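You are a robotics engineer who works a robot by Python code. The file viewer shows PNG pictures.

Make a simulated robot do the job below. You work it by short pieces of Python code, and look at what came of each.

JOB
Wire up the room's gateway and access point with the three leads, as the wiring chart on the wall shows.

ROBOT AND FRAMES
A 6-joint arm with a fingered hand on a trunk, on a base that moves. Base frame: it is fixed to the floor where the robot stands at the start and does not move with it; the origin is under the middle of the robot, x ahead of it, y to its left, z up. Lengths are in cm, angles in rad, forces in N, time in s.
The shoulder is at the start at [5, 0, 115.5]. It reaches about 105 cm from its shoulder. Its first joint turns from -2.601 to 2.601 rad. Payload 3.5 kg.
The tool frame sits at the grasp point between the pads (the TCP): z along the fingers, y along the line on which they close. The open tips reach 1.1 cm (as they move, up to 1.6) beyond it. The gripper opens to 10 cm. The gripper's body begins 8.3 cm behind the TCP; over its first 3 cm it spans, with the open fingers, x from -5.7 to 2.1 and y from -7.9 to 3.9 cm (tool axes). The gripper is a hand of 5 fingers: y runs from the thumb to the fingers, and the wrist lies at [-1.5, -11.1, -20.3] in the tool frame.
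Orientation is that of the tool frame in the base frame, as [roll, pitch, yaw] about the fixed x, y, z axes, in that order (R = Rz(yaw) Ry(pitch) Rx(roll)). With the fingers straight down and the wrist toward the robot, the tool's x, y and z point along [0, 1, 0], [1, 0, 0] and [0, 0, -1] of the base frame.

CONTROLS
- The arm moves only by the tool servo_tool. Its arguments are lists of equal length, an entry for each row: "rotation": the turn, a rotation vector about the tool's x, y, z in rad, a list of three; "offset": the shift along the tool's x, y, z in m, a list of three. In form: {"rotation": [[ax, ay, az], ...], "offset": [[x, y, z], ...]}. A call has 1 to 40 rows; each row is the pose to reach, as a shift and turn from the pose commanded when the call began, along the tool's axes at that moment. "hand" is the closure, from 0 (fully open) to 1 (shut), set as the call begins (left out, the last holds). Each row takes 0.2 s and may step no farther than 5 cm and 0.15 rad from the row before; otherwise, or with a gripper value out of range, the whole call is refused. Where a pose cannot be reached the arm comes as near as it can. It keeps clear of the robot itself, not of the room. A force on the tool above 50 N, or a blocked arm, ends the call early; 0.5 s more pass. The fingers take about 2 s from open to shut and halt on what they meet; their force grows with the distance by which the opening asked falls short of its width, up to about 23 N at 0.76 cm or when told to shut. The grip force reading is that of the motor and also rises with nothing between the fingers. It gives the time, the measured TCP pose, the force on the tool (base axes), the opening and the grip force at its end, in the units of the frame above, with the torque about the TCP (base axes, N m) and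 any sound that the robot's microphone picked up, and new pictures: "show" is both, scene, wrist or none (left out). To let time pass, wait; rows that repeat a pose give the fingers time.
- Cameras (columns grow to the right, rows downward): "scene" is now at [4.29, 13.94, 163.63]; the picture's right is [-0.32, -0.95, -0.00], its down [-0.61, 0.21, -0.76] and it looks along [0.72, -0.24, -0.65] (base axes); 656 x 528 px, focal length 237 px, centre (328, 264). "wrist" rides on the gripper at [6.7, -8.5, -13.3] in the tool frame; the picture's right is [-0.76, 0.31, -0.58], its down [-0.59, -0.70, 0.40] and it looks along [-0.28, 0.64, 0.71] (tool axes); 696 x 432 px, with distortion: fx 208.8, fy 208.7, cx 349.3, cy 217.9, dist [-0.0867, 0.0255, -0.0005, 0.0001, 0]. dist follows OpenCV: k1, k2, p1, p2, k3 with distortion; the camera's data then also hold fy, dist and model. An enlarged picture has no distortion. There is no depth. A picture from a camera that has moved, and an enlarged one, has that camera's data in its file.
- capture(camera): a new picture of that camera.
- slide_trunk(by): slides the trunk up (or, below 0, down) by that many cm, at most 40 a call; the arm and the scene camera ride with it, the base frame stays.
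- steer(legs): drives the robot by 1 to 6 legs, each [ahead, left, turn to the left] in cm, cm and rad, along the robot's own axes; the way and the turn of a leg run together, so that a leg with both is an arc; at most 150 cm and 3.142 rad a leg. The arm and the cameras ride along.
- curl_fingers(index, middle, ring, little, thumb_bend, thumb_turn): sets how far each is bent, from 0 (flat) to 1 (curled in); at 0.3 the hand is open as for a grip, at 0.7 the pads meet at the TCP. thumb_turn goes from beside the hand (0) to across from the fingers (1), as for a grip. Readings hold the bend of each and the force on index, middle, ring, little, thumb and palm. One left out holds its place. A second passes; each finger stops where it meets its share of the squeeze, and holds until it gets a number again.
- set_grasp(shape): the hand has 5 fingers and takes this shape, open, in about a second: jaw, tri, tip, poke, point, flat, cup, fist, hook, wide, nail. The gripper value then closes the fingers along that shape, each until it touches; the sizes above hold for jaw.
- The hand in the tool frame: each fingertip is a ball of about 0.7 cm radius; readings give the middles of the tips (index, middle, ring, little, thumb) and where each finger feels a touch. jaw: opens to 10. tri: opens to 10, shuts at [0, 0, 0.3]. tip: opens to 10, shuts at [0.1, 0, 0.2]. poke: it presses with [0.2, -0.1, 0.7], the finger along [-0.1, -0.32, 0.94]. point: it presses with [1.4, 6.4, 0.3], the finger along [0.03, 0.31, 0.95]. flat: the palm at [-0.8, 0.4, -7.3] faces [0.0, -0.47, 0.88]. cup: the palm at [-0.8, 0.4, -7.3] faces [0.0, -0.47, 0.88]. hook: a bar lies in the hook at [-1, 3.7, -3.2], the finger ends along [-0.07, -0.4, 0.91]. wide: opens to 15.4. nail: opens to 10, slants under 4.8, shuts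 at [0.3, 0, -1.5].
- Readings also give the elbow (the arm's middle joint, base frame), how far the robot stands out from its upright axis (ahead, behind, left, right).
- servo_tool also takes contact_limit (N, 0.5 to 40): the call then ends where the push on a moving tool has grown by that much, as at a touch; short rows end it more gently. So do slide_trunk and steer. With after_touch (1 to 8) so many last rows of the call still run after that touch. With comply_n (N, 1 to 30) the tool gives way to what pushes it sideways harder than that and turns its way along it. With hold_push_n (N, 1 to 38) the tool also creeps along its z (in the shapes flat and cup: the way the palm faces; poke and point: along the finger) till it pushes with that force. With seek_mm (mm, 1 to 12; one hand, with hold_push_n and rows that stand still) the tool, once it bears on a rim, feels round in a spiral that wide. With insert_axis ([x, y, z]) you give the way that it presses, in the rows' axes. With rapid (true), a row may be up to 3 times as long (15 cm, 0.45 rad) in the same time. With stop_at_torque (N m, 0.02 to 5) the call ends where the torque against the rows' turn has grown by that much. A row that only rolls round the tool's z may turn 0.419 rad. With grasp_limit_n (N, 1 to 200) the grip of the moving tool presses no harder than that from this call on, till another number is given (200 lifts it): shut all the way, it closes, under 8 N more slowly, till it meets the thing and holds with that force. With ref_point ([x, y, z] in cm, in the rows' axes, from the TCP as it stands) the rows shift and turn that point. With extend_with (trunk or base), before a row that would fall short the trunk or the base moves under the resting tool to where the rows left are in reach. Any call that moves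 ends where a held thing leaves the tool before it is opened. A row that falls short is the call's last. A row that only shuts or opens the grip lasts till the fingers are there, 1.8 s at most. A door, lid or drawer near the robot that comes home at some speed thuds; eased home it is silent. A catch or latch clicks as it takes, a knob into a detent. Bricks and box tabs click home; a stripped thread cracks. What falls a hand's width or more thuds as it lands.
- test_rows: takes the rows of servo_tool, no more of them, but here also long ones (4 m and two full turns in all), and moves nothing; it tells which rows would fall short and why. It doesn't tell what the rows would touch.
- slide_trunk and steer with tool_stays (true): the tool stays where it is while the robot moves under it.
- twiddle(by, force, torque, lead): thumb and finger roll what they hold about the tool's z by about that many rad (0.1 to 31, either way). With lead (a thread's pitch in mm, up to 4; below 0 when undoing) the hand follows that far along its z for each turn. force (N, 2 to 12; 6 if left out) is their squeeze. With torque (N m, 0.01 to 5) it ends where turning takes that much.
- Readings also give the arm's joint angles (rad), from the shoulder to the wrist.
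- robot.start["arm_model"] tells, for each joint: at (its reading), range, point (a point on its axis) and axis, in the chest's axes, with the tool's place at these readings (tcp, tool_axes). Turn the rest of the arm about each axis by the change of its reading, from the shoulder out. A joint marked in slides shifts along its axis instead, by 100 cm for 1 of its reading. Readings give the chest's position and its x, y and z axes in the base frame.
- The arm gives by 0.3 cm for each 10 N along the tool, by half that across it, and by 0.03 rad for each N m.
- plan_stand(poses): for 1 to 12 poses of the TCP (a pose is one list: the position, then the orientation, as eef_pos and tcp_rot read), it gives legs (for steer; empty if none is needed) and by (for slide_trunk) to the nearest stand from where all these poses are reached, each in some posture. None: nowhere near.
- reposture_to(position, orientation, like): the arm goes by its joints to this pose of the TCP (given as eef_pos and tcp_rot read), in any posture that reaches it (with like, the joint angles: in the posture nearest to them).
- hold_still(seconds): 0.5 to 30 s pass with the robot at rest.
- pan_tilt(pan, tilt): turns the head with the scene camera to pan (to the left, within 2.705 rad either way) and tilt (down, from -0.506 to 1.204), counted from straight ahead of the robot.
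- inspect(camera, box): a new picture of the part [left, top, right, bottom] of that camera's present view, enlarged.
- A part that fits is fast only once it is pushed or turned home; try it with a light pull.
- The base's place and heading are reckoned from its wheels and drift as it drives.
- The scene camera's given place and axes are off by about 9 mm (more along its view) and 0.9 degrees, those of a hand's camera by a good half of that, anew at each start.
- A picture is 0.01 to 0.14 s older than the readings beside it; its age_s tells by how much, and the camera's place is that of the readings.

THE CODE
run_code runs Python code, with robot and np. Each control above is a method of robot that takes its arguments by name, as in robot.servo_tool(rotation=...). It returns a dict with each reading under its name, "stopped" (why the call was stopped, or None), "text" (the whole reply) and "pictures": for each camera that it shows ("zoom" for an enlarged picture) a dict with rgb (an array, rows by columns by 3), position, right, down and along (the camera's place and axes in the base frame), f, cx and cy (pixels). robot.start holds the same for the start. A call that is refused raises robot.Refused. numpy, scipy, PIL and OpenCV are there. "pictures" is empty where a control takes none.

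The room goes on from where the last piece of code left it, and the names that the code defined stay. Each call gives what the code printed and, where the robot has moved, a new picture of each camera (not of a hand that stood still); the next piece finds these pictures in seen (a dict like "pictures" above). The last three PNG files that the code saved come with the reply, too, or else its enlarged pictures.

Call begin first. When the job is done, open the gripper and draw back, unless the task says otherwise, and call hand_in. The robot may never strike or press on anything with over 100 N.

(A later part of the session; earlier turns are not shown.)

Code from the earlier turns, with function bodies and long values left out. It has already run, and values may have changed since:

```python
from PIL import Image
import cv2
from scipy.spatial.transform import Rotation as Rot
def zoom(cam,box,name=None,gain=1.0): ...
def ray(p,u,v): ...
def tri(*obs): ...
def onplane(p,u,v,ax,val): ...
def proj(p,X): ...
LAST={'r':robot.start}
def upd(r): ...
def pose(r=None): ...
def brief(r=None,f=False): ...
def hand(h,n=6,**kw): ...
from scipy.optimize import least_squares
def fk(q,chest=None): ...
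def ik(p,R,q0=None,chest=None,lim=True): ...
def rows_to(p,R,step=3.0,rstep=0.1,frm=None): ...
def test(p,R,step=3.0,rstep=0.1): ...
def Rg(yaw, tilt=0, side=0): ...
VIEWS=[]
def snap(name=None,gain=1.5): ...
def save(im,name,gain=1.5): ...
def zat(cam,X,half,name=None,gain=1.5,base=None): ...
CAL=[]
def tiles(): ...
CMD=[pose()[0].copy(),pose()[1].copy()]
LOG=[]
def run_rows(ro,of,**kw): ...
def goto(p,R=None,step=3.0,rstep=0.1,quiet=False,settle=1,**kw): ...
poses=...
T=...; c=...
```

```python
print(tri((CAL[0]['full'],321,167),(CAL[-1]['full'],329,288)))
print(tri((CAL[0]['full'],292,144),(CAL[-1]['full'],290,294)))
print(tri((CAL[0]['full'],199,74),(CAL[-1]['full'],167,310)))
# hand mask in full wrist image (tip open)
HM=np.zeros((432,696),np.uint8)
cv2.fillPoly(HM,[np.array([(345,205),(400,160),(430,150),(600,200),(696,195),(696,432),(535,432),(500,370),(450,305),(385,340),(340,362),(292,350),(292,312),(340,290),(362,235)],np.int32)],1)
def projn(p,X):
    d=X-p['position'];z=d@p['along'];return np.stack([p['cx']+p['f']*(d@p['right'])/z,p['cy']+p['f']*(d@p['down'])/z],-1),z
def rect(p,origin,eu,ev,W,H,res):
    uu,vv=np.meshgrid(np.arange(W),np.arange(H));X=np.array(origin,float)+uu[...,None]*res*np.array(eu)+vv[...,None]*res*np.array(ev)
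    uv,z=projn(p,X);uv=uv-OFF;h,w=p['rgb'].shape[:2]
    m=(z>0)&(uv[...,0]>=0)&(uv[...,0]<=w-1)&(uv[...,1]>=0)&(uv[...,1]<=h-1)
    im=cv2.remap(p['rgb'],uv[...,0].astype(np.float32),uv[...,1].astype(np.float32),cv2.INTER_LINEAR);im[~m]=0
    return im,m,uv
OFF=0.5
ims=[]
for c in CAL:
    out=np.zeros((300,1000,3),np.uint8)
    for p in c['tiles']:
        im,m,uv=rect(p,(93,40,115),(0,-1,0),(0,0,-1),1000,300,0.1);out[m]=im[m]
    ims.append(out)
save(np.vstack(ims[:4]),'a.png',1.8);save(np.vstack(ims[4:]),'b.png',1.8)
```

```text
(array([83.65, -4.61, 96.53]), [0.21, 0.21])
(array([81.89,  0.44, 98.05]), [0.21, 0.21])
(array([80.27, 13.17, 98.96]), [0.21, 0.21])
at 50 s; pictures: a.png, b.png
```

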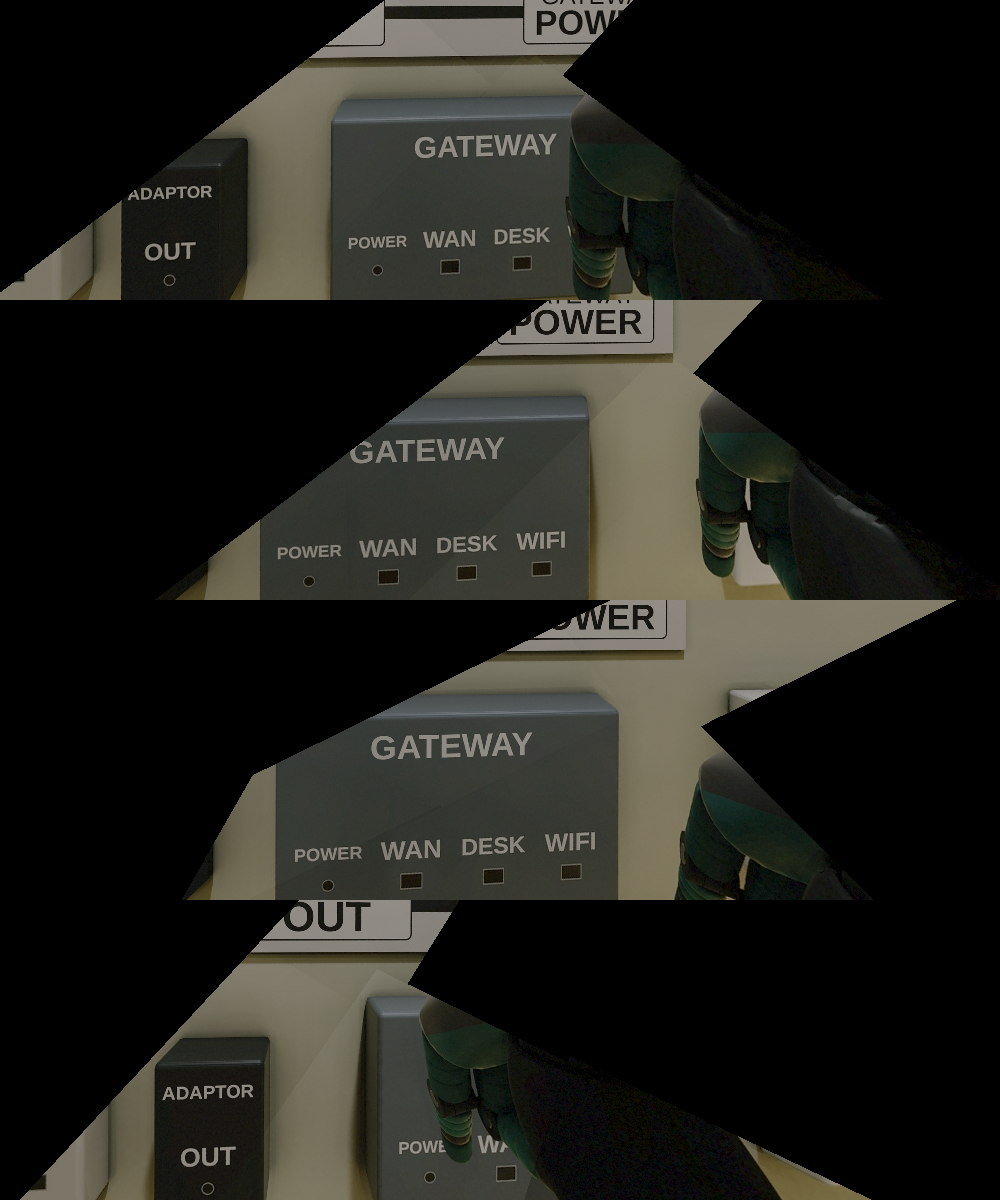

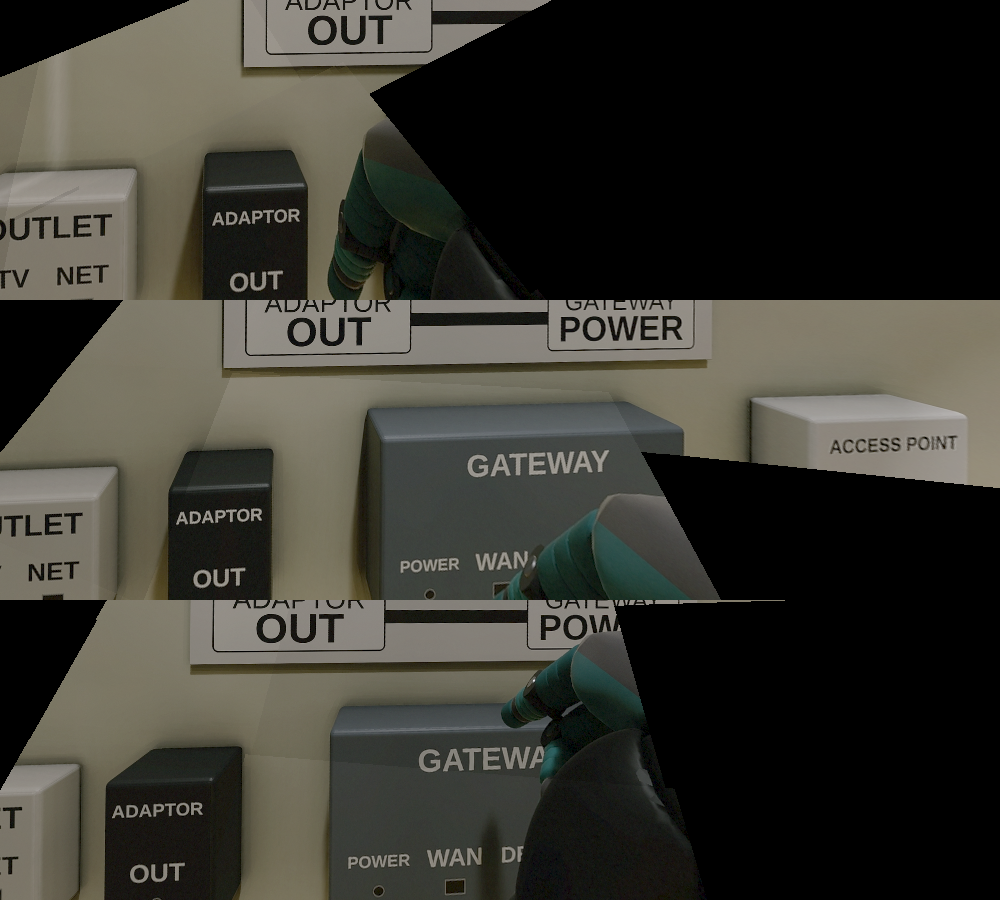

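```python
goto([68,-5,110],Rg(70,25,-10))
tiles();CAL[-1]['cmd']=(CMD[0].copy(),CMD[1].copy())
sift=cv2.SIFT_create(contrastThreshold=0.03)
def feats(c,origin=(85,40,135),ev=(0,0,-1),eu=(0,-1,0),W=1500,H=800,res=0.06):
    K=[];D=[]
    for p in c['tiles']:
        im,m,uv=rect(p,origin,eu,ev,W,H,res)
        b=p['box'];h,w=p['rgb'].shape[:2]
        hm=cv2.resize(HM[b[1]:b[3],b[0]:b[2]],(w,h),interpolation=cv2.INTER_NEAREST)
        m&=cv2.remap(hm,uv[...,0].astype(np.float32),uv[...,1].astype(np.float32),cv2.INTER_NEAREST)==0
        m=cv2.erode(m.astype(np.uint8),np.ones((21,21),np.uint8))
        if m.sum()<1000: continue
        g=cv2.cvtColor(im,cv2.COLOR_RGB2GRAY).astype(float)/255;g=(np.clip(g**(1/1.8)*1.5,0,1)*255).astype(np.uint8)
        k,d=sift.detectAndCompute(g,m)
        if d is None: continue
        for kk,dd in zip(k,d):
            if kk.size>25: continue
            X=np.array(origin)+(kk.pt[0]-.25)*res*np.array(eu)+(kk.pt[1]-.25)*res*np.array(ev)
            dv=X-p['position'];K.append([dv@p['right']/(dv@p['along']),dv@p['down']/(dv@p['along']),kk.angle,kk.size,*X]);D.append(dd)
    return np.array(K),np.array(D)
FE=[feats(c) for c in CAL]
print([len(k) for k,d in FE])
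def camof(p): return np.array(p['position'],float),Rot.from_matrix(np.c_[p['right'],p['down'],p['along']]).as_matrix()
def tri2(o1,d1,o2,d2):
    A=np.c_[d1,-d2];s=np.linalg.lstsq(A,o2-o1,rcond=None)[0];a=o1+s[0]*d1;b=o2+s[1]*d2;return (a+b)/2,np.linalg.norm(a-b)
M=[]
for i in range(len(CAL)):
  for j in range(i+1,len(CAL)):
    (k1,d1),(k2,d2)=FE[i],FE[j];o1,R1=camof(CAL[i]['full']);o2,R2=camof(CAL[j]['full'])
    mm=cv2.BFMatcher().knnMatch(d1,d2,k=4);n=0
    for ms in mm:
        for m in ms:
            if m.distance>170: break
            a,b=k1[m.queryIdx],k2[m.trainIdx]
            if abs((a[2]-b[2]+180)%360-180)>15: continue
            X,e=tri2(o1,R1@np.r_[a[:2],1],o2,R2@np.r_[b[:2],1])
            if e<0.9 and 75<X[0]<100: M.append((i,j,a[:2],b[:2],X));n+=1;break
    print(i,j,n,end=' | ')
print(len(M))
```

```text
t 51.2 pos [ 67.98  -5.05 109.89] rot [2.953, -0.428, 1.303] F [-0.8  0.1  0.9] open 9.95 grip 0.1 stop None
   err [-0.02 -0.05 -0.11] [-0.0, 0.003, 0.002] q [0.204, 1.777, 0.0, 0.005, 0.302, -0.908, 0.178]
[723, 557, 402, 250, 591, 1068, 1162, 1502]
0 1 217 | 0 2 177 | 0 3 102 | 0 4 67 | 0 5 266 | 0 6 324 | 0 7 365 | 1 2 295 | 1 3 34 | 1 4 0 | 1 5 161 | 1 6 122 | 1 7 187 | 2 3 8 | 2 4 0 | 2 5 107 | 2 6 119 | 2 7 135 | 3 4 91 | 3 5 102 | 3 6 101 | 3 7 101 | 4 5 297 | 4 6 182 | 4 7 294 | 5 6 380 | 5 7 471 | 6 7 654 | 5359
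at 51 s; pictures: scene, wrist, 103_zoom.png, 104_zoom.png, 105_zoom.png
```

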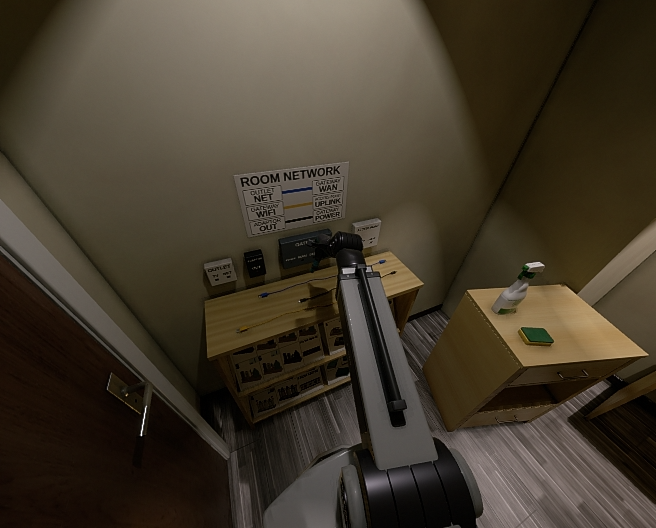

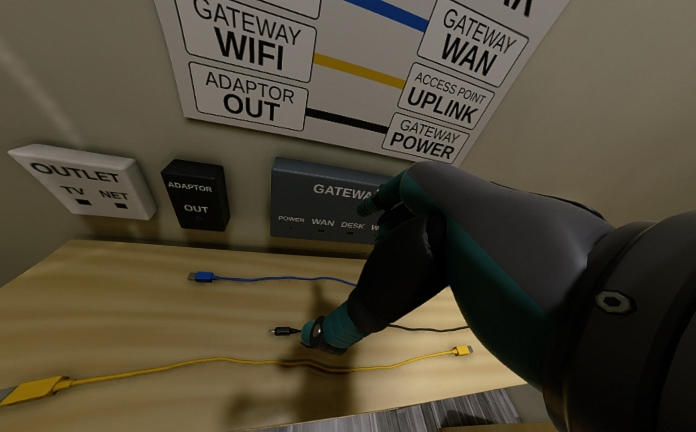

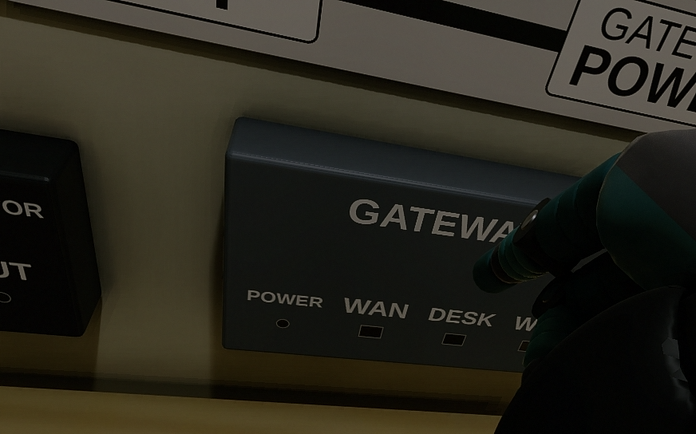

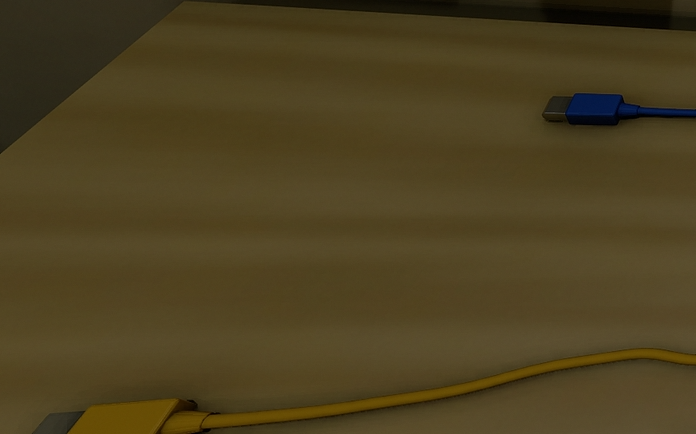

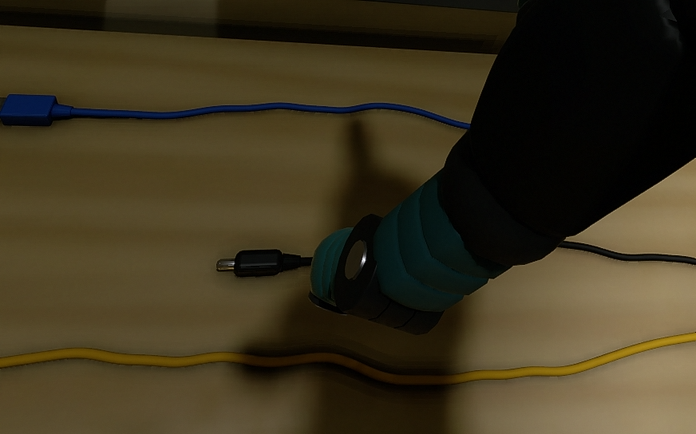

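```python
I=np.array([m[0] for m in M]);J=np.array([m[1] for m in M]);A_=np.array([np.r_[m[2],1] for m in M]);B_=np.array([np.r_[m[3],1] for m in M])
N=len(CAL)
GC=[camof(c['full']) for c in CAL]
def cams(x):
    return [(GC[i][0]+x[6+6*i:9+6*i],GC[i][1]@Rot.from_rotvec(x[9+6*i:12+6*i]).as_matrix()) for i in range(N)]
def epi(x):
    C=cams(x);O=np.array([c[0] for c in C]);RR=np.array([c[1] for c in C])
    d1=np.einsum('nij,nj->ni',RR[I],A_);d2=np.einsum('nij,nj->ni',RR[J],B_);d1/=np.linalg.norm(d1,axis=1)[:,None];d2/=np.linalg.norm(d2,axis=1)[:,None]
    t=O[J]-O[I];t/=np.linalg.norm(t,axis=1)[:,None]
    return np.sum(np.cross(d1,d2)*t,1)/np.sqrt(np.sum(np.cross(t,d1)**2,1)+np.sum(np.cross(t,d2)**2,1))
def prior(x,src):
    C=cams(x);out=[]
    for i in range(N):
        o,R=src[i]
        out.append(np.r_[C[i][0]-(o+R@x[:3]),Rot.from_matrix((R@Rot.from_rotvec(x[3:6]).as_matrix()).T@C[i][1]).as_rotvec()])
    return np.array(out)
HE0p=np.mean([c['tool'][1].T@(g[0]-c['tool'][0]) for c,g in zip(CAL,GC)],0);HE0R=Rot.from_matrix(np.array([c['tool'][1].T@g[1] for c,g in zip(CAL,GC)])).mean().as_matrix()
print(HE0p,[np.round(Rot.from_matrix(HE0R.T@c['tool'][1].T@g[1]).as_rotvec(),4).tolist() for c,g in zip(CAL,GC)])
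SR={'cam':GC,'tool':[(c['tool'][0]+c['tool'][1]@HE0p,c['tool'][1]@HE0R) for c in CAL]}
FKs=[fk(c['q']) for c in CAL];SR['fk']=[(a+b@HE0p,b@HE0R) for a,b in FKs]
sol={}
for nm,src in SR.items():
    x=np.zeros(6+6*N)
    for sc in [0.01,0.003,0.001,0.0005]:
        w=1/(1+(epi(x)/sc)**2)
        for it in range(2):
            s=least_squares(lambda x:np.r_[np.sqrt(w)*epi(x)/0.002,(prior(x,src)/np.array([.1]*3+[.003]*3)).ravel(),x[:3]/.6,x[3:6]/.012],x);x=s.x;w=1/(1+(epi(x)/sc)**2)**2
    sol[nm]=x;e=epi(x)
    print(nm,'HE',np.round(x[:3],3),np.round(x[3:6],4).tolist(),'inl',np.mean(abs(e)<.001),'med',np.median(abs(e)))
    print(np.round(prior(x,src)*np.array([1,1,1,100,100,100]),2))
```

```text
[  6.65  -8.42 -13.3 ] [[-0.0001, 0.0007, -0.001], [0.0013, 0.0013, -0.0013], [-0.0016, 0.0023, 0.0003], [0.0003, -0.0018, 0.0014], [-0.0018, -0.0001, -0.0018], [0.0008, -0.0005, 0.0008], [-0.0008, -0.0001, 0.0006], [0.0019, -0.0018, 0.0009]]
cam HE [ 0.25 -0.    0.63] [0.0045, -0.0032, -0.0119] inl 0.8904646389251726 med 0.00013425846409590797
[[-0.07  0.01 -0.09  0.06 -0.05  0.  ]
 [-0.02  0.02  0.04  0.   -0.1   0.02]
 [-0.   -0.05  0.07 -0.08 -0.08 -0.06]
 [ 0.04  0.01  0.   -0.    0.04 -0.06]
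 [ 0.03  0.01  0.05  0.14  0.06  0.11]
 [-0.04 -0.01 -0.03 -0.13  0.16 -0.03]
 [ 0.05 -0.    0.01 -0.09 -0.07  0.03]
 [ 0.01  0.   -0.05  0.14  0.02 -0.07]]
tool HE [0.14 0.15 0.34] [0.0053, -0.0009, -0.0094] inl 0.8895316290352677 med 0.00013040027551728588
[[ 0.02 -0.02  0.07  0.05  0.09 -0.07]
 [-0.03  0.03  0.02  0.08 -0.   -0.09]
 [ 0.01 -0.06 -0.07 -0.19 -0.02  0.  ]
 [ 0.02  0.02  0.03 -0.06 -0.1   0.08]
 [-0.06  0.02  0.   -0.05  0.04 -0.06]
 [ 0.05 -0.06  0.03  0.01  0.08  0.09]
 [ 0.03  0.   -0.01 -0.11 -0.01 -0.  ]
 [-0.03  0.06 -0.08  0.31 -0.1  -0.01]]
fk HE [0.23 0.17 0.38] [0.0051, -0.0008, -0.0091] inl 0.8900914349692107 med 0.00013304898599940555
[[-0.05  0.   -0.01 -0.02 -0.07 -0.11]
 [ 0.02  0.01  0.01  0.07 -0.02 -0.13]
 [-0.01 -0.02 -0.03 -0.19 -0.14  0.04]
 [ 0.07 -0.01  0.03 -0.07  0.02 -0.01]
 [-0.06  0.01  0.01  0.04  0.07  0.04]
 [ 0.05 -0.01 -0.04 -0.07  0.08 -0.  ]
 [-0.03  0.03  0.03  0.07 -0.03  0.1 ]
 [ 0.01 -0.02 -0.    0.2   0.07  0.01]]
at 51 s; pictures: none, as the robot has not moved
```

```python
def avgsrc(c):
    g=camof(c['full']);t=(c['tool'][0]+c['tool'][1]@HE0p,c['tool'][1]@HE0R);f=fk(c['q']);f=(f[0]+f[1]@HE0p,f[1]@HE0R)
    return (g[0]+t[0])/2,Rot.from_matrix(np.array([g[1],t[1]])).mean().as_matrix()
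src=[avgsrc(c) for c in CAL];x=sol['tool']
for it in range(3):
    w=1/(1+(epi(x)/.0005)**2)**2
    s=least_squares(lambda x:np.r_[np.sqrt(w)*epi(x)/0.002,(prior(x,src)/np.array([.05]*3+[.001]*3)).ravel(),x[:3]/.4,x[3:6]/.008],x);x=s.x
print(np.round(x[:3],3),np.round(x[3:6],4).tolist(),np.sqrt(np.diag(np.linalg.inv(s.jac.T@s.jac)))[:6]*[1,1,1,100,100,100])
XS=x;C=cams(x);e=epi(x)
P=[]
for k in np.where(abs(e)<3e-4)[0]:
    i,j=I[k],J[k]
    if np.linalg.norm(C[i][0]-C[j][0])<10: continue
    X,_=tri2(C[i][0],C[i][1]@A_[k],C[j][0],C[j][1]@B_[k]);P.append(X)
P=np.array(P)
def fitpl(Q):
    s=least_squares(lambda a:Q[:,0]-(a[0]+a[1]*Q[:,1]+a[2]*(Q[:,2]-100)),[np.median(Q[:,0]),0,0],loss='cauchy',f_scale=0.1);return np.round(s.x,4).tolist(),len(Q),np.median(abs(s.fun))
print('chart',fitpl(P[P[:,2]>112]))
print('gw',fitpl(P[(P[:,2]<108)&(P[:,1]<5)&(P[:,1]>-20)]))
print('ad',fitpl(P[(P[:,2]<108)&(P[:,1]>8)&(P[:,1]<19)]))
print('ou',fitpl(P[(P[:,2]<108)&(P[:,1]>21)]))
im=np.full((500,1000,3),255,np.uint8)
for X in P: cv2.circle(im,(int((40-X[1])*12),int((100-X[0])*20)),1,(255,0,0) if X[2]>112 else (0,0,255),-1)
Image.fromarray(im).save('a.png')
```

```text
[0.2  0.08 0.56] [0.0053, -0.0017, -0.0106] [0.06 0.05 0.14 0.14 0.12 0.17]
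chart ([87.8402, -0.0682, -0.0025], 506, np.float64(0.014831882473202995))
gw ([84.1826, -0.0686, 0.0005], 1033, np.float64(0.010109732755651635))
ad ([84.1568, -0.0668, -0.0004], 483, np.float64(0.0075895230631317645))
ou ([85.0872, -0.0643, 0.0022], 287, np.float64(0.013065672523467242))
at 51 s; pictures: a.png
```

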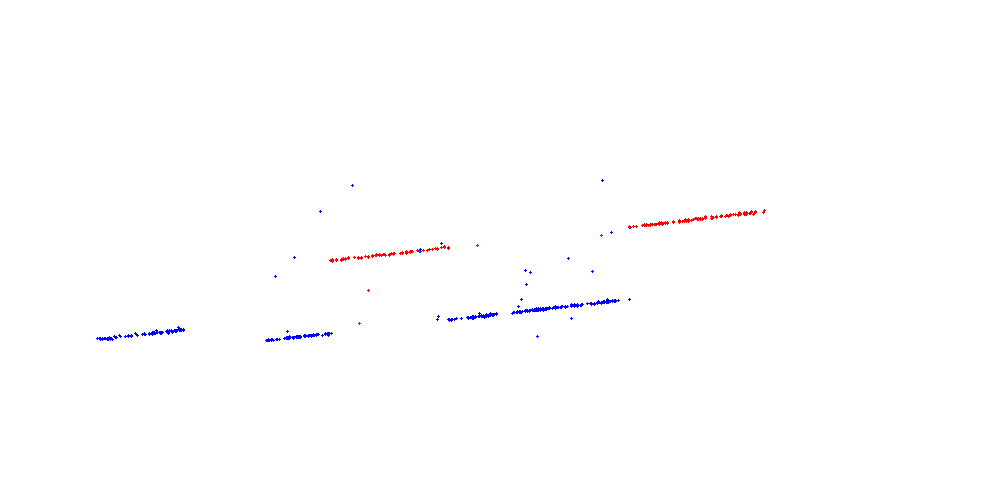

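```python
HEp=XS[:3].copy();HEr=XS[3:6].copy()
def withcam(p,o,R):
    q=dict(p);q['position']=o;q['right'],q['down'],q['along']=R.T;return q
def corr(p):
    # corrected wrist picture: mean of the two pose readings, then the mount correction
    g=camof(p);T=p['tool'];t=(T[0]+T[1]@HE0p,T[1]@HE0R)
    o=(g[0]+t[0])/2;R=Rot.from_matrix(np.array([g[1],t[1]])).mean().as_matrix()
    return withcam(p,o+R@HEp,R@Rot.from_rotvec(HEr).as_matrix())
WY=np.arctan(0.068);NN=np.array([np.cos(WY),np.sin(WY),0]);LL=np.array([-np.sin(WY),np.cos(WY),0]);ZZ=np.array([0,0,1.])
RW=np.c_[NN,LL,ZZ]
def W2B(n,l,z): return RW@np.array([n,l,z],float)
def B2W(X): return RW.T@np.array(X,float)
PW=P@RW
for nm,m in [('chart',PW[:,2]>112),('gw',(PW[:,2]<108)&(P[:,1]<5)&(P[:,1]>-20)),('ad',(PW[:,2]<108)&(P[:,1]>8)&(P[:,1]<19)),('ou',(PW[:,2]<108)&(P[:,1]>21))]: print(nm,np.median(PW[m,0]))
def mosaic(i,origin,eu,ev,W,H,res):
    out=np.zeros((H,W,3),np.uint8)
    for p in CAL[i]['tiles']:
        im,m,uv=rect(withcam(p,*C[i]),origin,eu,ev,W,H,res);out[m]=im[m]
    return out
save(np.vstack([mosaic(i,W2B(83.99,-2,101),-LL,-ZZ,1200,300,0.02) for i in [1,2,7]]),'a.png',2)
save(np.vstack([mosaic(i,W2B(84.0,12,101),-LL,-ZZ,500,300,0.02) for i in [0,3,7]]),'b.png',2.3)
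save(np.vstack([mosaic(i,W2B(84.97,28,101),-LL,-ZZ,600,300,0.02) for i in [4,5,7]]),'c.png',2)
```

```text
chart 87.59754015073986
gw 83.99210021868568
ad 83.980836455984
ou 84.99036534700728
at 51 s; pictures: a.png, b.png, c.png
```

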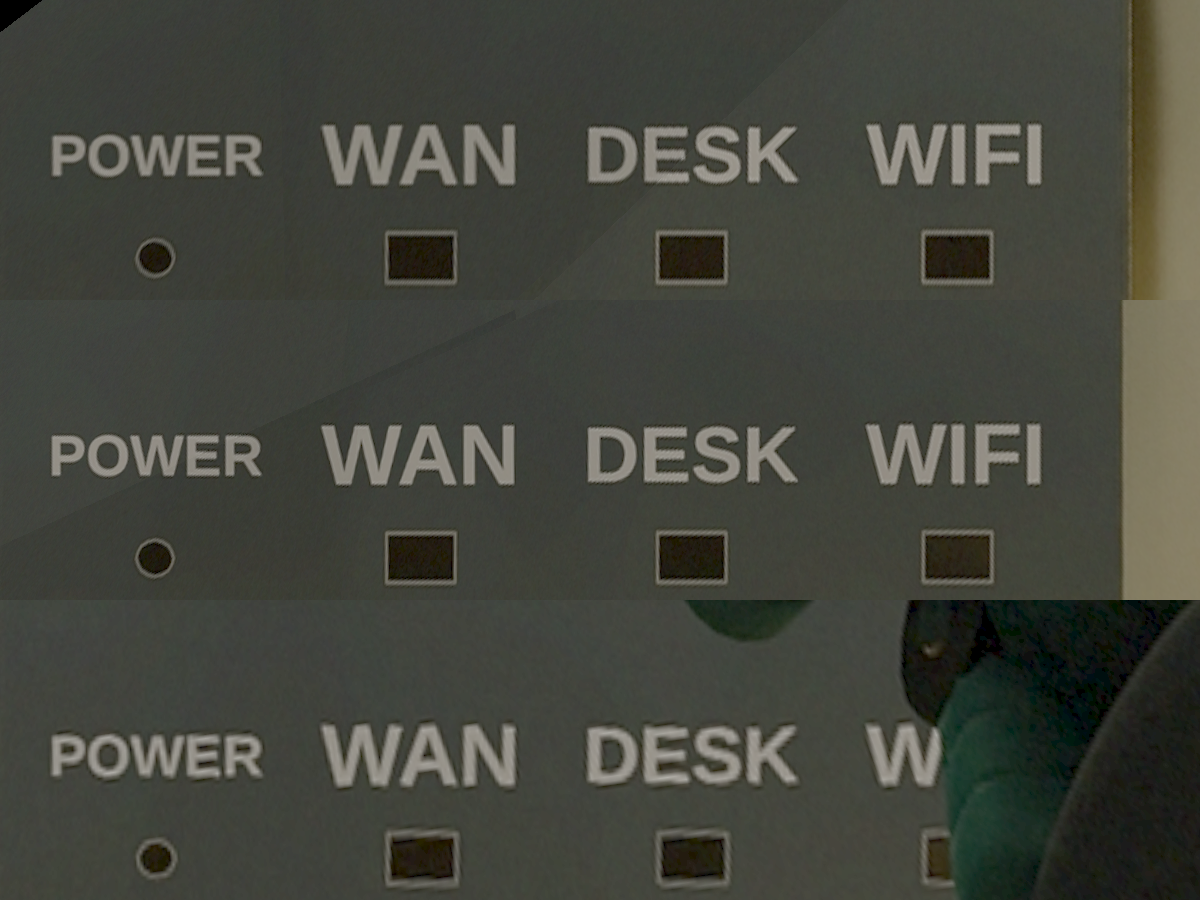

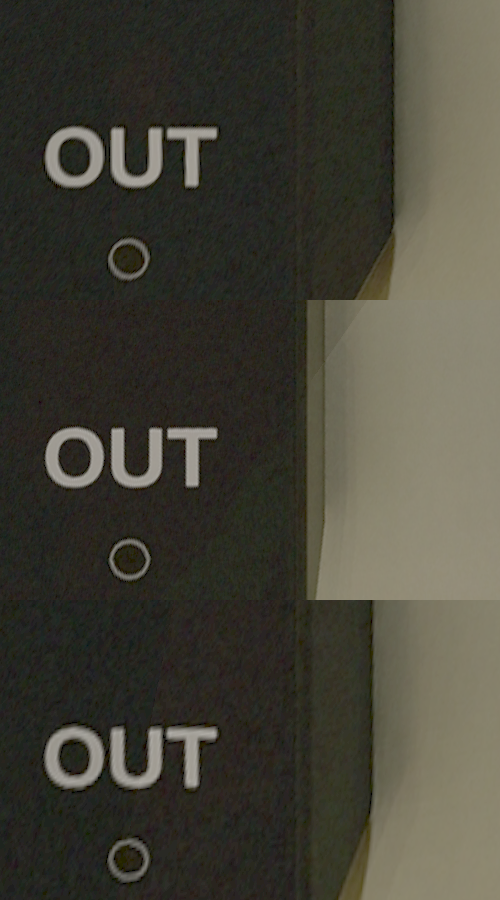

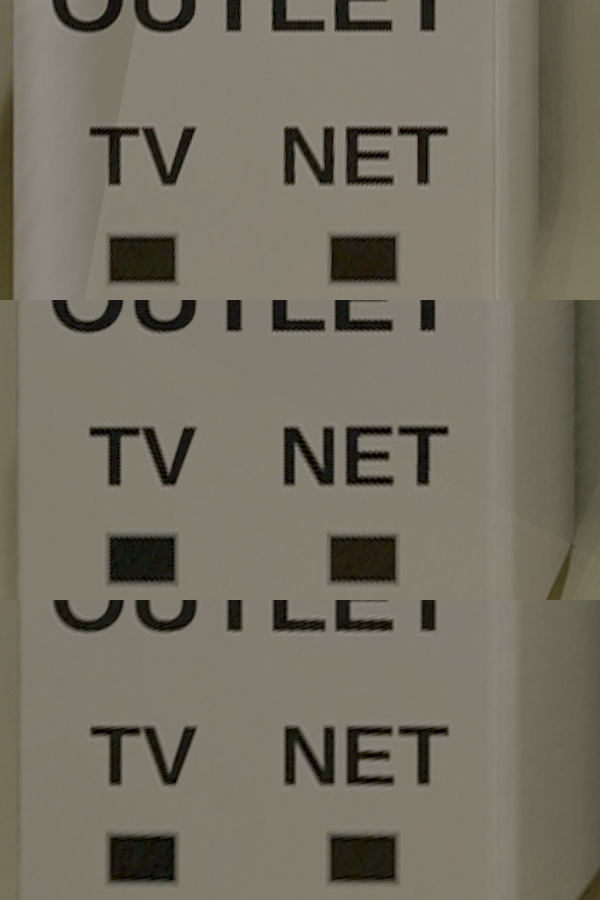

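```python
PORT={'POWER':(83.99,-5.10,95.84),'WAN':(83.99,-10.42,95.84),'WIFI':(83.99,-21.14,95.84),'OUT':(83.98,9.42,95.82),'NET':(84.99,20.74,95.83)}
F=[withcam(c['full'],*C[i]) for i,c in enumerate(CAL)]
for nm,o in [('blueL',[(F[0],176,143),(F[6],183,390),(F[7],203,277)]),('blkL',[(F[0],226,240),(F[7],283,331)]),('yelR',[(F[0],383,354),(F[7],461,350)]),]:
    X,e=tri(*o);print(nm,X,B2W(X),e)
save(np.vstack([mosaic(i,W2B(90,35,86.3),-LL,-NN,1100,450,0.08) for i in [0,7]]),'a.png',1.6)
save(np.vstack([mosaic(i,W2B(90,35,86.3),-LL,-NN,1100,450,0.08) for i in [1,4]]),'b.png',1.6)
```

```text
blueL [79.06 14.83 85.04] [79.88  9.43 85.04] [0.05, 0.02, 0.03]
blkL [70.32 -0.75 86.57] [70.11 -5.52 86.57] [0.02, 0.02]
yelR [ 68.11 -34.56  84.87] [ 65.61 -39.1   84.87] [0.03, 0.03]
at 51 s; pictures: a.png, b.png
```

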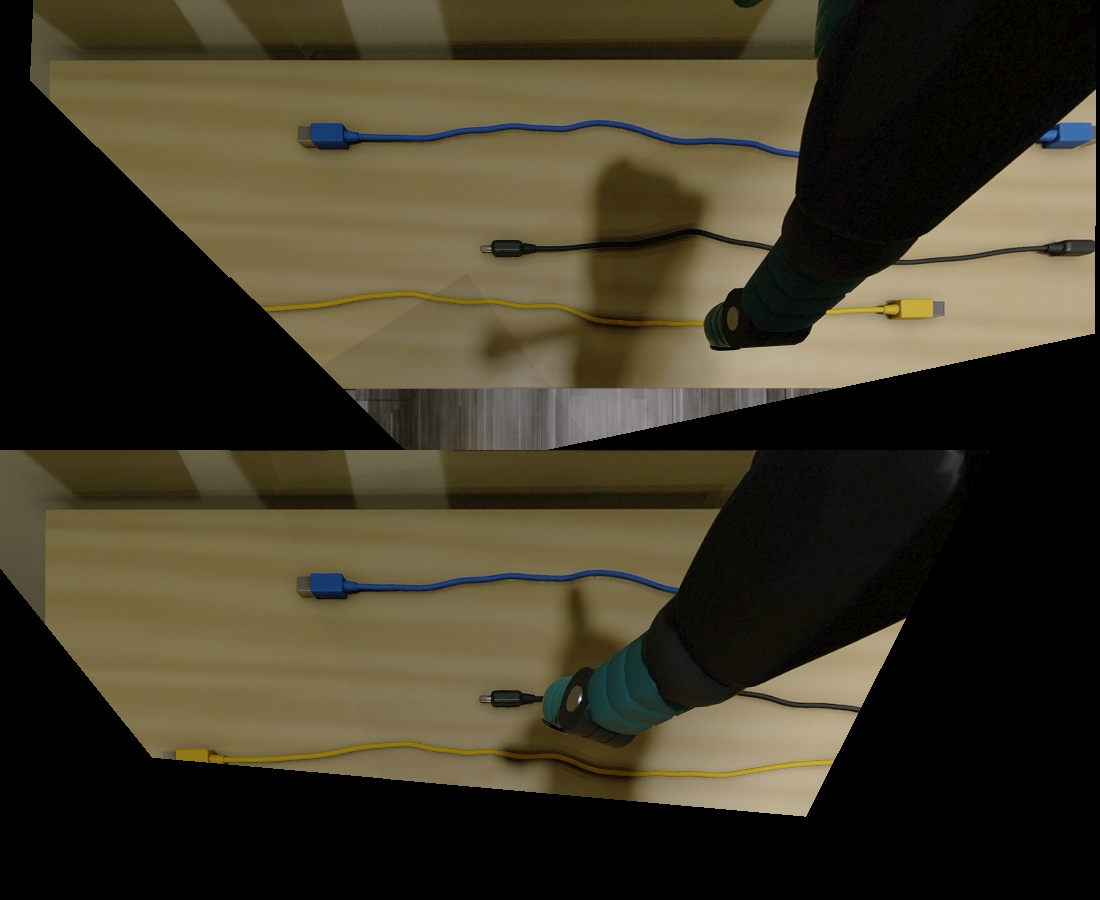

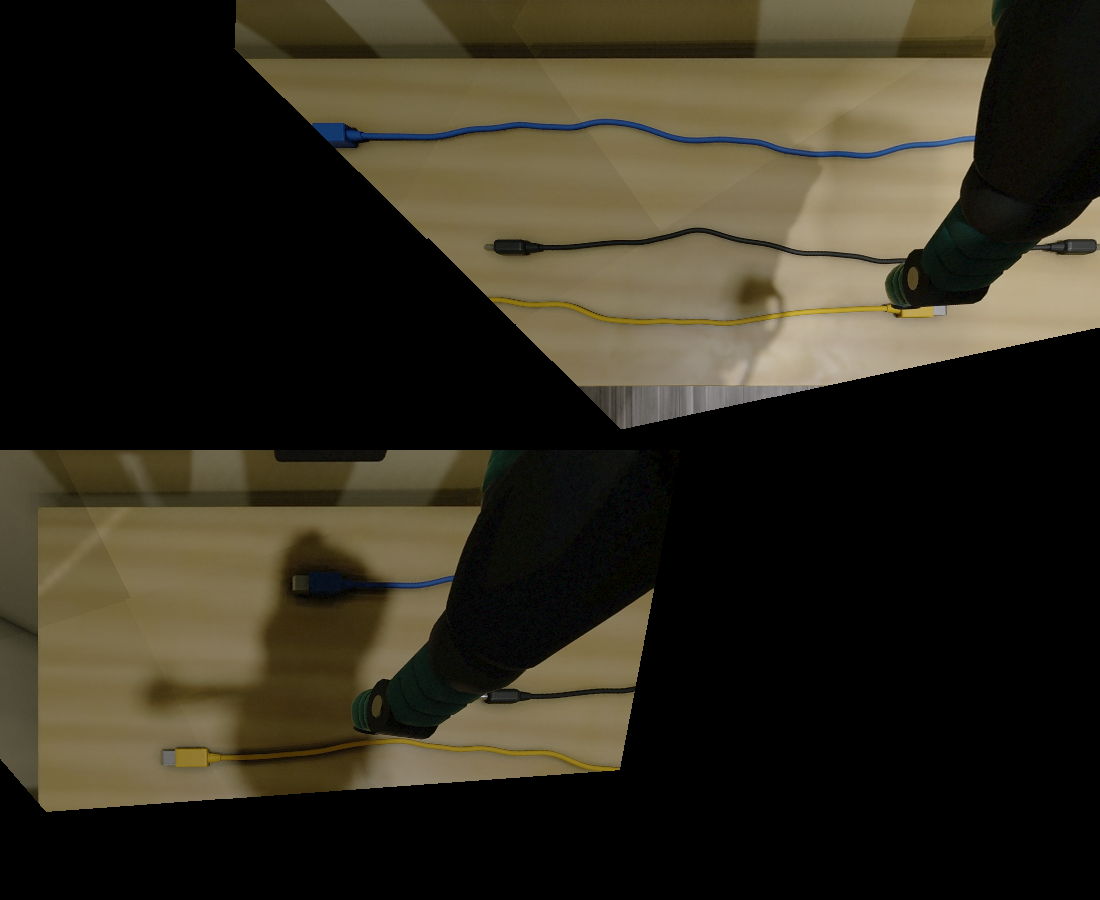

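```python
def unit(v): v=np.array(v,float);return v/np.linalg.norm(v)
Pshow=np.array([55,22,120.]);vd=unit(Pshow-np.array([4.3,14,163.6]))
hh=unit(np.cross(ZZ,vd));xx=-vd;kk=np.cross(hh,xx)
# tool: x=xx, .6y+.8z=hh
Rshow=np.c_[xx,.6*hh+.8*kk,.8*hh-.6*kk];print(np.linalg.det(Rshow))
print(ik(Pshow,Rshow))
for a in [-90,90,180]:
    print(a,ik(Pshow,Rshow@Rot.from_rotvec(np.radians(a)*np.array([0,.6,.8])).as_matrix()))
r=test(Pshow,Rshow)
```

```text
1.0000000000000002
(array([ 0.  ,  1.68,  0.  ,  0.09,  1.59, -1.73, -0.76]), 3.02484257546359e-14)
-90 (array([ 0.02,  1.72,  0.  ,  0.05,  1.6 , -1.75, -2.29]), 2.4886297796122487e-11)
90 (array([ 0.01,  1.59,  0.  ,  0.07,  1.57, -1.73,  0.73]), 2.6961959517216375e-14)
180 (array([ 0.02,  1.63,  0.  ,  0.02,  1.58, -1.75,  2.33]), 1.3282272865475782e-10)
would fall short: row 1, 2 (row 1: joint 3 at its end (1 is at the shoulder); short by 2.9 cm and 0.14 rad; another posture of the arm reaches the last pose; with extend_with the robot looks for a place from which the rows are in reach)
fingertips at the last pose, as now bent (base frame): [[57.1, 25.9, 123.5], [56.8, 19.1, 120.3], [58.1, 18.4, 119.4], [59.2, 17.9, 119.2], [52.3, 18.5, 116.4]]
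at 51 s; pictures: scene, wrist
```

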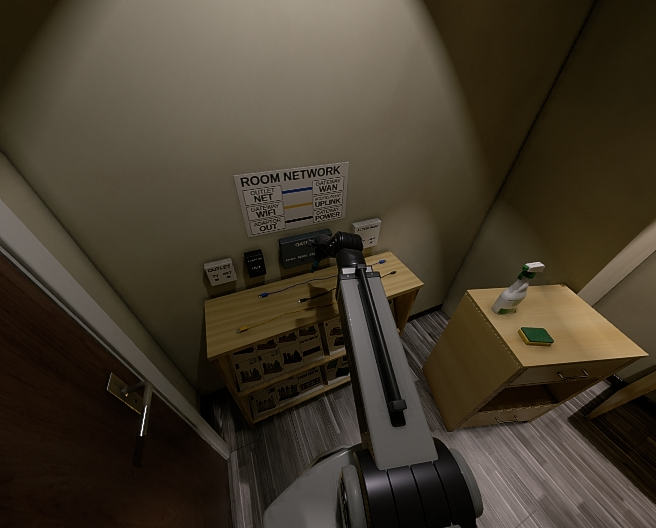

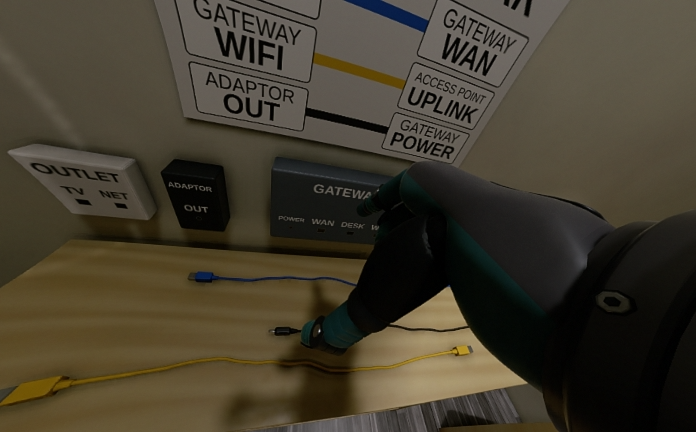

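```python
HPTS=np.array([[0,0,0,1.2],[0.1,5.6,0,1],[0,-5.8,.3,1],[1.2,2.5,-8.8,1.6],[-4.5,2,-8,1.6],[-4.5,1,-4.5,1.2],[6.7,-8.5,-13.3,3],[-1.5,-11.1,-20.3,7],[-1.5,-5,-12,4.5]])
def clear(p,R):
    X=(p+HPTS[:,:3]@R.T)@RW;return (84-X[:,0]-HPTS[:,3]).min(),(X[:,2]-HPTS[:,3]-84.5).min()
def jpath(p,R,q1=None):
    q0,e0=ik(CMD[0],CMD[1]);q1,e=ik(np.array(p,float),R,q0=q1)
    assert e<0.05,('unreachable',q1,e)
    for n in range(2,200):
        Ts=[fk(q0+(q1-q0)*i/n) for i in range(n+1)]
        if max(np.linalg.norm(a[0]-b[0]) for a,b in zip(Ts,Ts[1:]))<3 and max(np.linalg.norm(Rot.from_matrix(a[1].T@b[1]).as_rotvec()) for a,b in zip(Ts,Ts[1:]))<0.1: break
    Ts[-1]=(np.array(p,float),R)
    return Ts[1:],q1
def follow(Ts,quiet=False,settle=1,**kw):
    Ts=list(Ts)+[Ts[-1]]*settle
    while Ts:
        n=min(len(Ts),24 if len(Ts)>26 else 26);ch,Ts=Ts[:n],Ts[n:]
        ro=[Rot.from_matrix(CMD[1].T@R).as_rotvec().tolist() for p,R in ch];of=[(CMD[1].T@(p-CMD[0])/100).tolist() for p,R in ch]
        r=run_rows(ro,of,**kw)
        if r['stopped']: break
    if not quiet:
        p1,R1=pose();brief();print('   err',np.round(p1-ch[-1][0],2),np.round(Rot.from_matrix(R1@ch[-1][1].T).as_rotvec(),3).tolist(),'q',r['joint angles'])
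    return r
def jgo(p,R,q1=None,minc=(2,3),**kw):
    Ts,q=jpath(p,R,q1);c=np.array([clear(*T) for T in Ts]).min(0);print('clear wall/table',c)
    assert c[0]>minc[0] and c[1]>minc[1]
    return follow(Ts,**kw)
hand(0.68,3)
jgo(Pshow,Rshow)
r=upd(robot.pan_tilt(pan=0.1,tilt=0.65));print(r['pictures']['scene']['position'])
def handpic(name,ax):
    p=zat('scene',CMD[0]+CMD[1]@np.array([0,-3,-6]),60);T=pose()
    im=(np.clip((p['rgb']/255.)**(1/1.8),0,1)*255).astype(np.uint8).copy()
    for t in LAST['r']['fingertips']:
        u,v=proj(p,T[0]+T[1]@np.array(t));cv2.circle(im,(int(u),int(v)),3,(255,0,0),-1)
    for a in range(-14,10,2):
        for z in range(-20,3,2):
            X=np.zeros(3);X[ax]=a;X[2]=z;u,v=proj(p,T[0]+T[1]@X);cv2.circle(im,(int(u),int(v)),2 if a==0 or z==0 else 1,(255,255,0),-1)
    Image.fromarray(im).resize((984,792),Image.LANCZOS).save(name);return p
hp1=handpic('a.png',1)
```

```text
clear wall/table [10.34 22.86]
t 58.3 pos [ 54.7   22.09 120.  ] rot [2.215, -0.705, -2.977] F [-0.2  0.3  0.4] open 3.33 grip 0.1 stop None
   err [-0.3   0.09  0.  ] [-0.001, 0.001, 0.009] q [0.0, 1.676, 0.0, 0.091, 1.59, -1.733, -0.759]
[  5.05  18.08 164.13]
at 60 s; pictures: scene, wrist, a.png
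```

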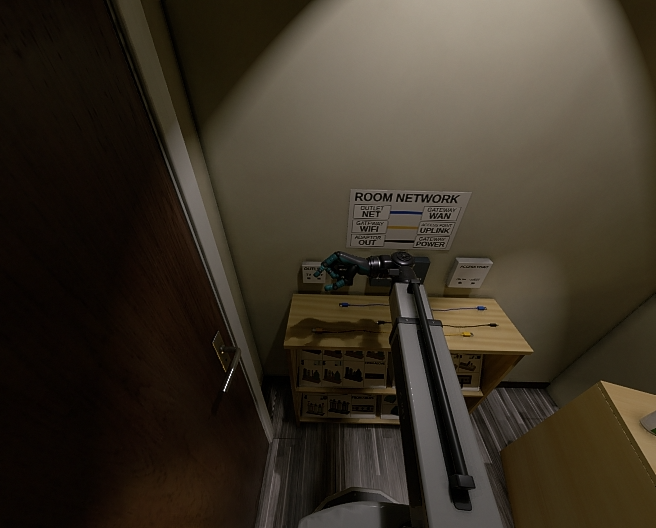

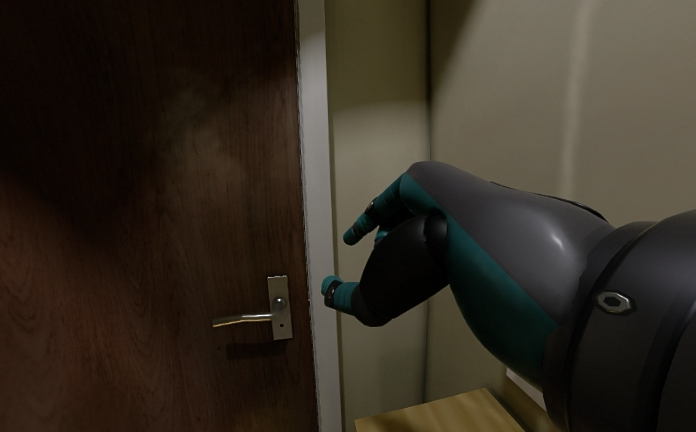

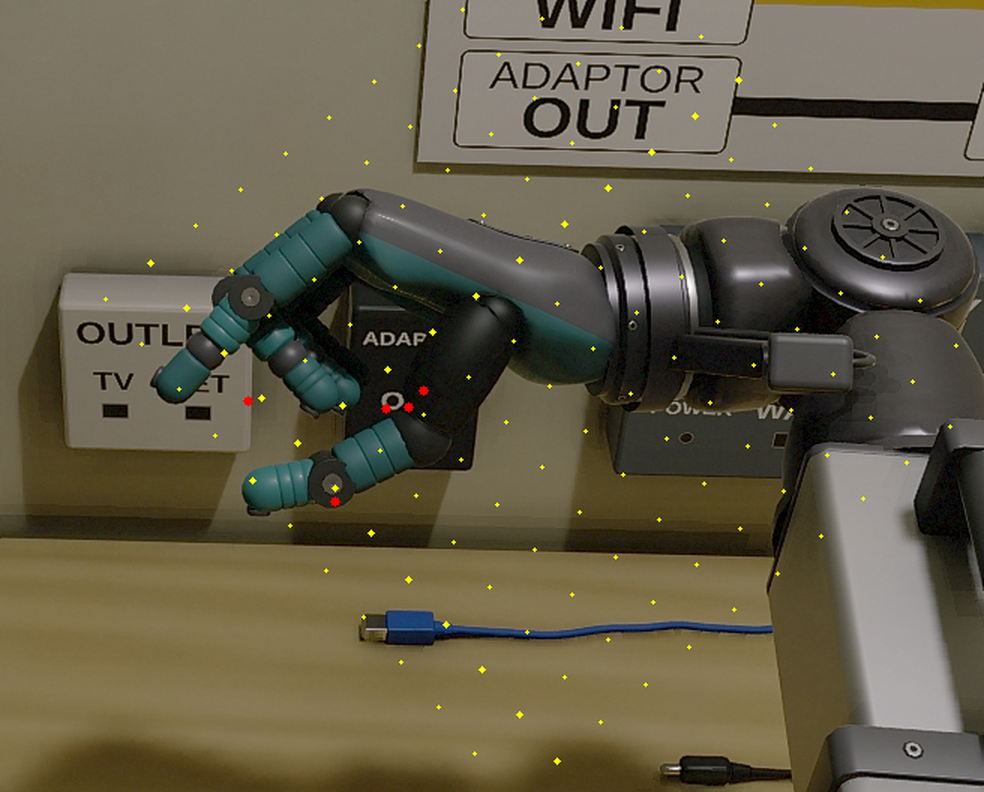

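```python
s=seen['scene']
for uv in [(268,445),(290,380),(262,500),(500,383),(550,385)]: print(uv,B2W(onplane(s,*uv,2,0)))
# view along tool y: tool y along the line of sight, thumb side toward the camera
yy=vd;zz=unit(hh*0.9+0.45*np.cross(vd,hh)*np.sign(-np.cross(vd,hh)[2]));R2=np.c_[np.cross(yy,zz),yy,zz]
P2=np.array([62,22,115.]);print(ik(P2,R2))
jgo(P2,R2)
hp2=handpic('a.png',0)
```

```text
(268, 445) [50.66 53.23  0.  ]
(290, 380) [88.23 46.62  0.  ]
(262, 500) [28.25 50.96  0.  ]
(500, 383) [ 90.76 -98.56   0.  ]
(550, 385) [  90.46 -132.1     0.  ]
(array([-0.05,  1.79,  0.  ,  0.1 ,  0.83, -1.57,  0.72]), 4.631205974824654e-14)
clear wall/table [13.27 25.94]
t 63.3 pos [ 61.81  22.16 115.14] rot [-2.047, -0.748, 0.814] F [ 0.4 -0.6 -0.2] open 3.33 grip 0.1 stop None
   err [-0.19  0.16  0.14] [0.003, 0.006, 0.006] q [-0.051, 1.791, 0.0, 0.099, 0.829, -1.576, 0.728]
at 63 s; pictures: scene, wrist, a.png
```

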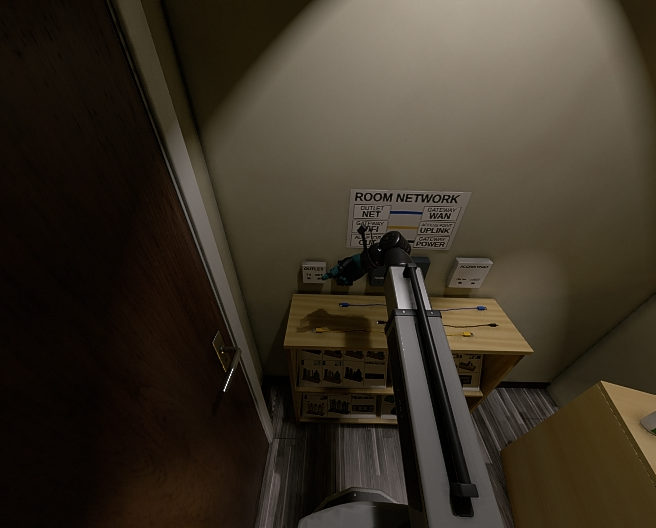

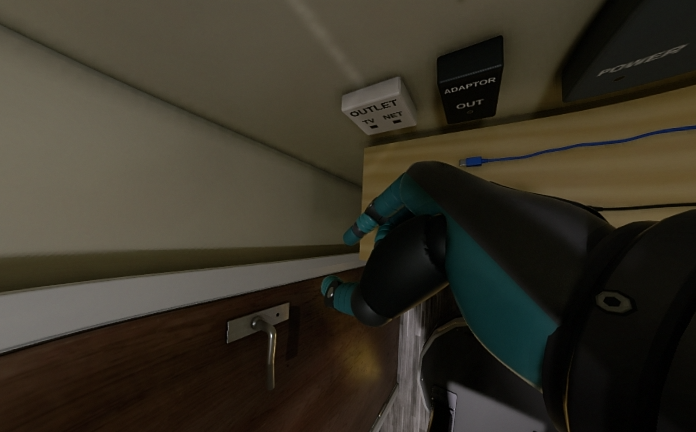

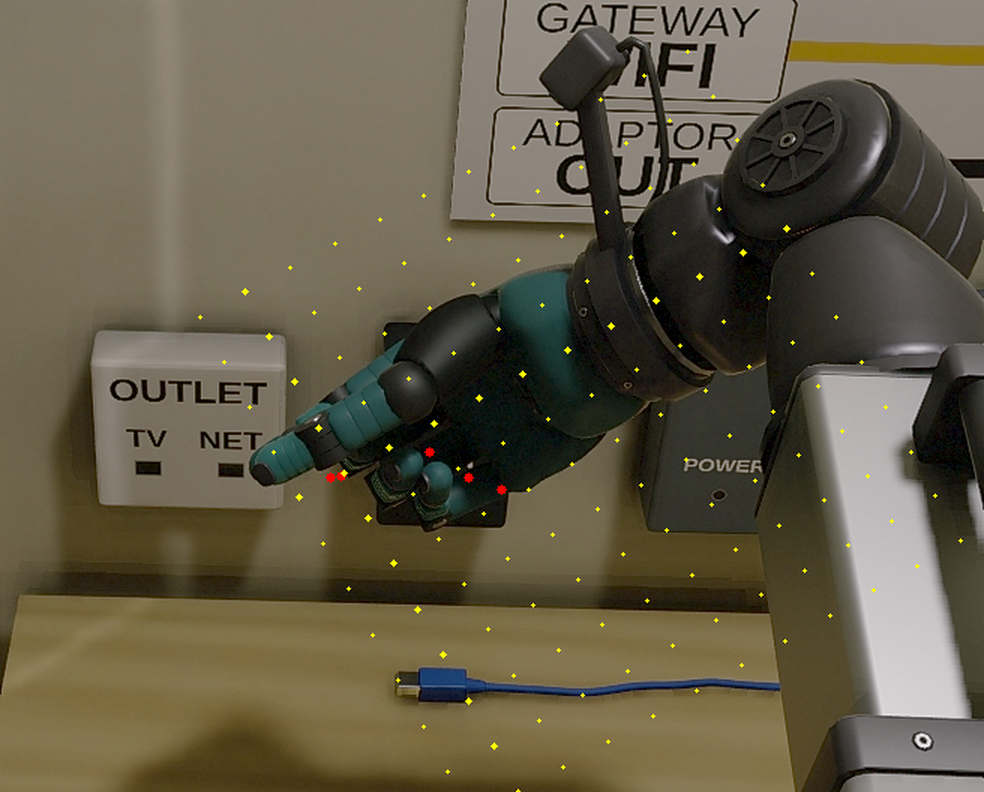

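```python
WYD=np.degrees(WY)
def RG(yaw,tilt=30,side=0): return Rg(yaw+WYD,tilt,side)
def wz(X,half=58,name=None,gain=1.6):
    b=robot.capture(camera='wrist')['pictures']['wrist'];b['tool']=pose()
    p=zat('wrist',X,half,None,base=corr(b));p=corr(p)
    if name: save(p['rgb'],name,gain)
    return p
BL=W2B(79.9,9.4,85.1)
jgo(W2B(72,12,100),RG(90))
tiles()
goto(W2B(76.5,9.4,89.5),RG(90),contact_limit=5)
v1=wz(BL,name='a.png',gain=1.9)
goto(W2B(74,15,91),RG(65,20),contact_limit=5)
v2=wz(BL,name='b.png',gain=1.9)
goto(W2B(76,1,90),RG(90,25),contact_limit=5)
v3=wz(BL,name='c.png',gain=1.9)
```

```text
clear wall/table [ 5.4  14.24]
t 65.6 pos [70.78 16.76 99.92] rot [-3.133, -0.523, 1.639] F [0.3 0.2 0. ] open 3.33 grip 0.2 stop None
   err [-0.24 -0.1  -0.08] [-0.001, 0.007, 0.005] q [-0.08, 1.595, 0.0, 0.079, 0.506, -0.949, 0.028]
t 70.7 pos [75.2  14.82 89.49] rot [-3.132, -0.522, 1.637] F [-0.5  0.4  0.7] open 3.33 grip 0.1 stop None
   err [-0.49  0.25 -0.01] [-0.002, 0.008, 0.003] q [-0.042, 1.421, 0.0, 0.129, 0.606, -0.82, -0.133]
t 73.6 pos [72.4  20.26 91.21] rot [-3.136, -0.343, 1.207] F [ 0.6  0.  -0.5] open 3.33 grip 0.1 stop None
   err [-0.41  0.27  0.21] [-0.004, 0.007, 0.007] q [-0.291, 1.471, 0.0, 0.091, -0.215, -0.78, 0.869]
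t 79.8 pos [75.68  6.52 90.18] rot [-3.137, -0.438, 1.641] F [-0.6 -0.3  0. ] open 3.33 grip 0.0 stop None
   err [-0.08  0.37  0.18] [0.001, 0.004, 0.004] q [0.072, 1.445, 0.0, 0.131, 0.572, -0.888, -0.232]
at 80 s; pictures: scene, wrist, a.png, b.png, c.png
```

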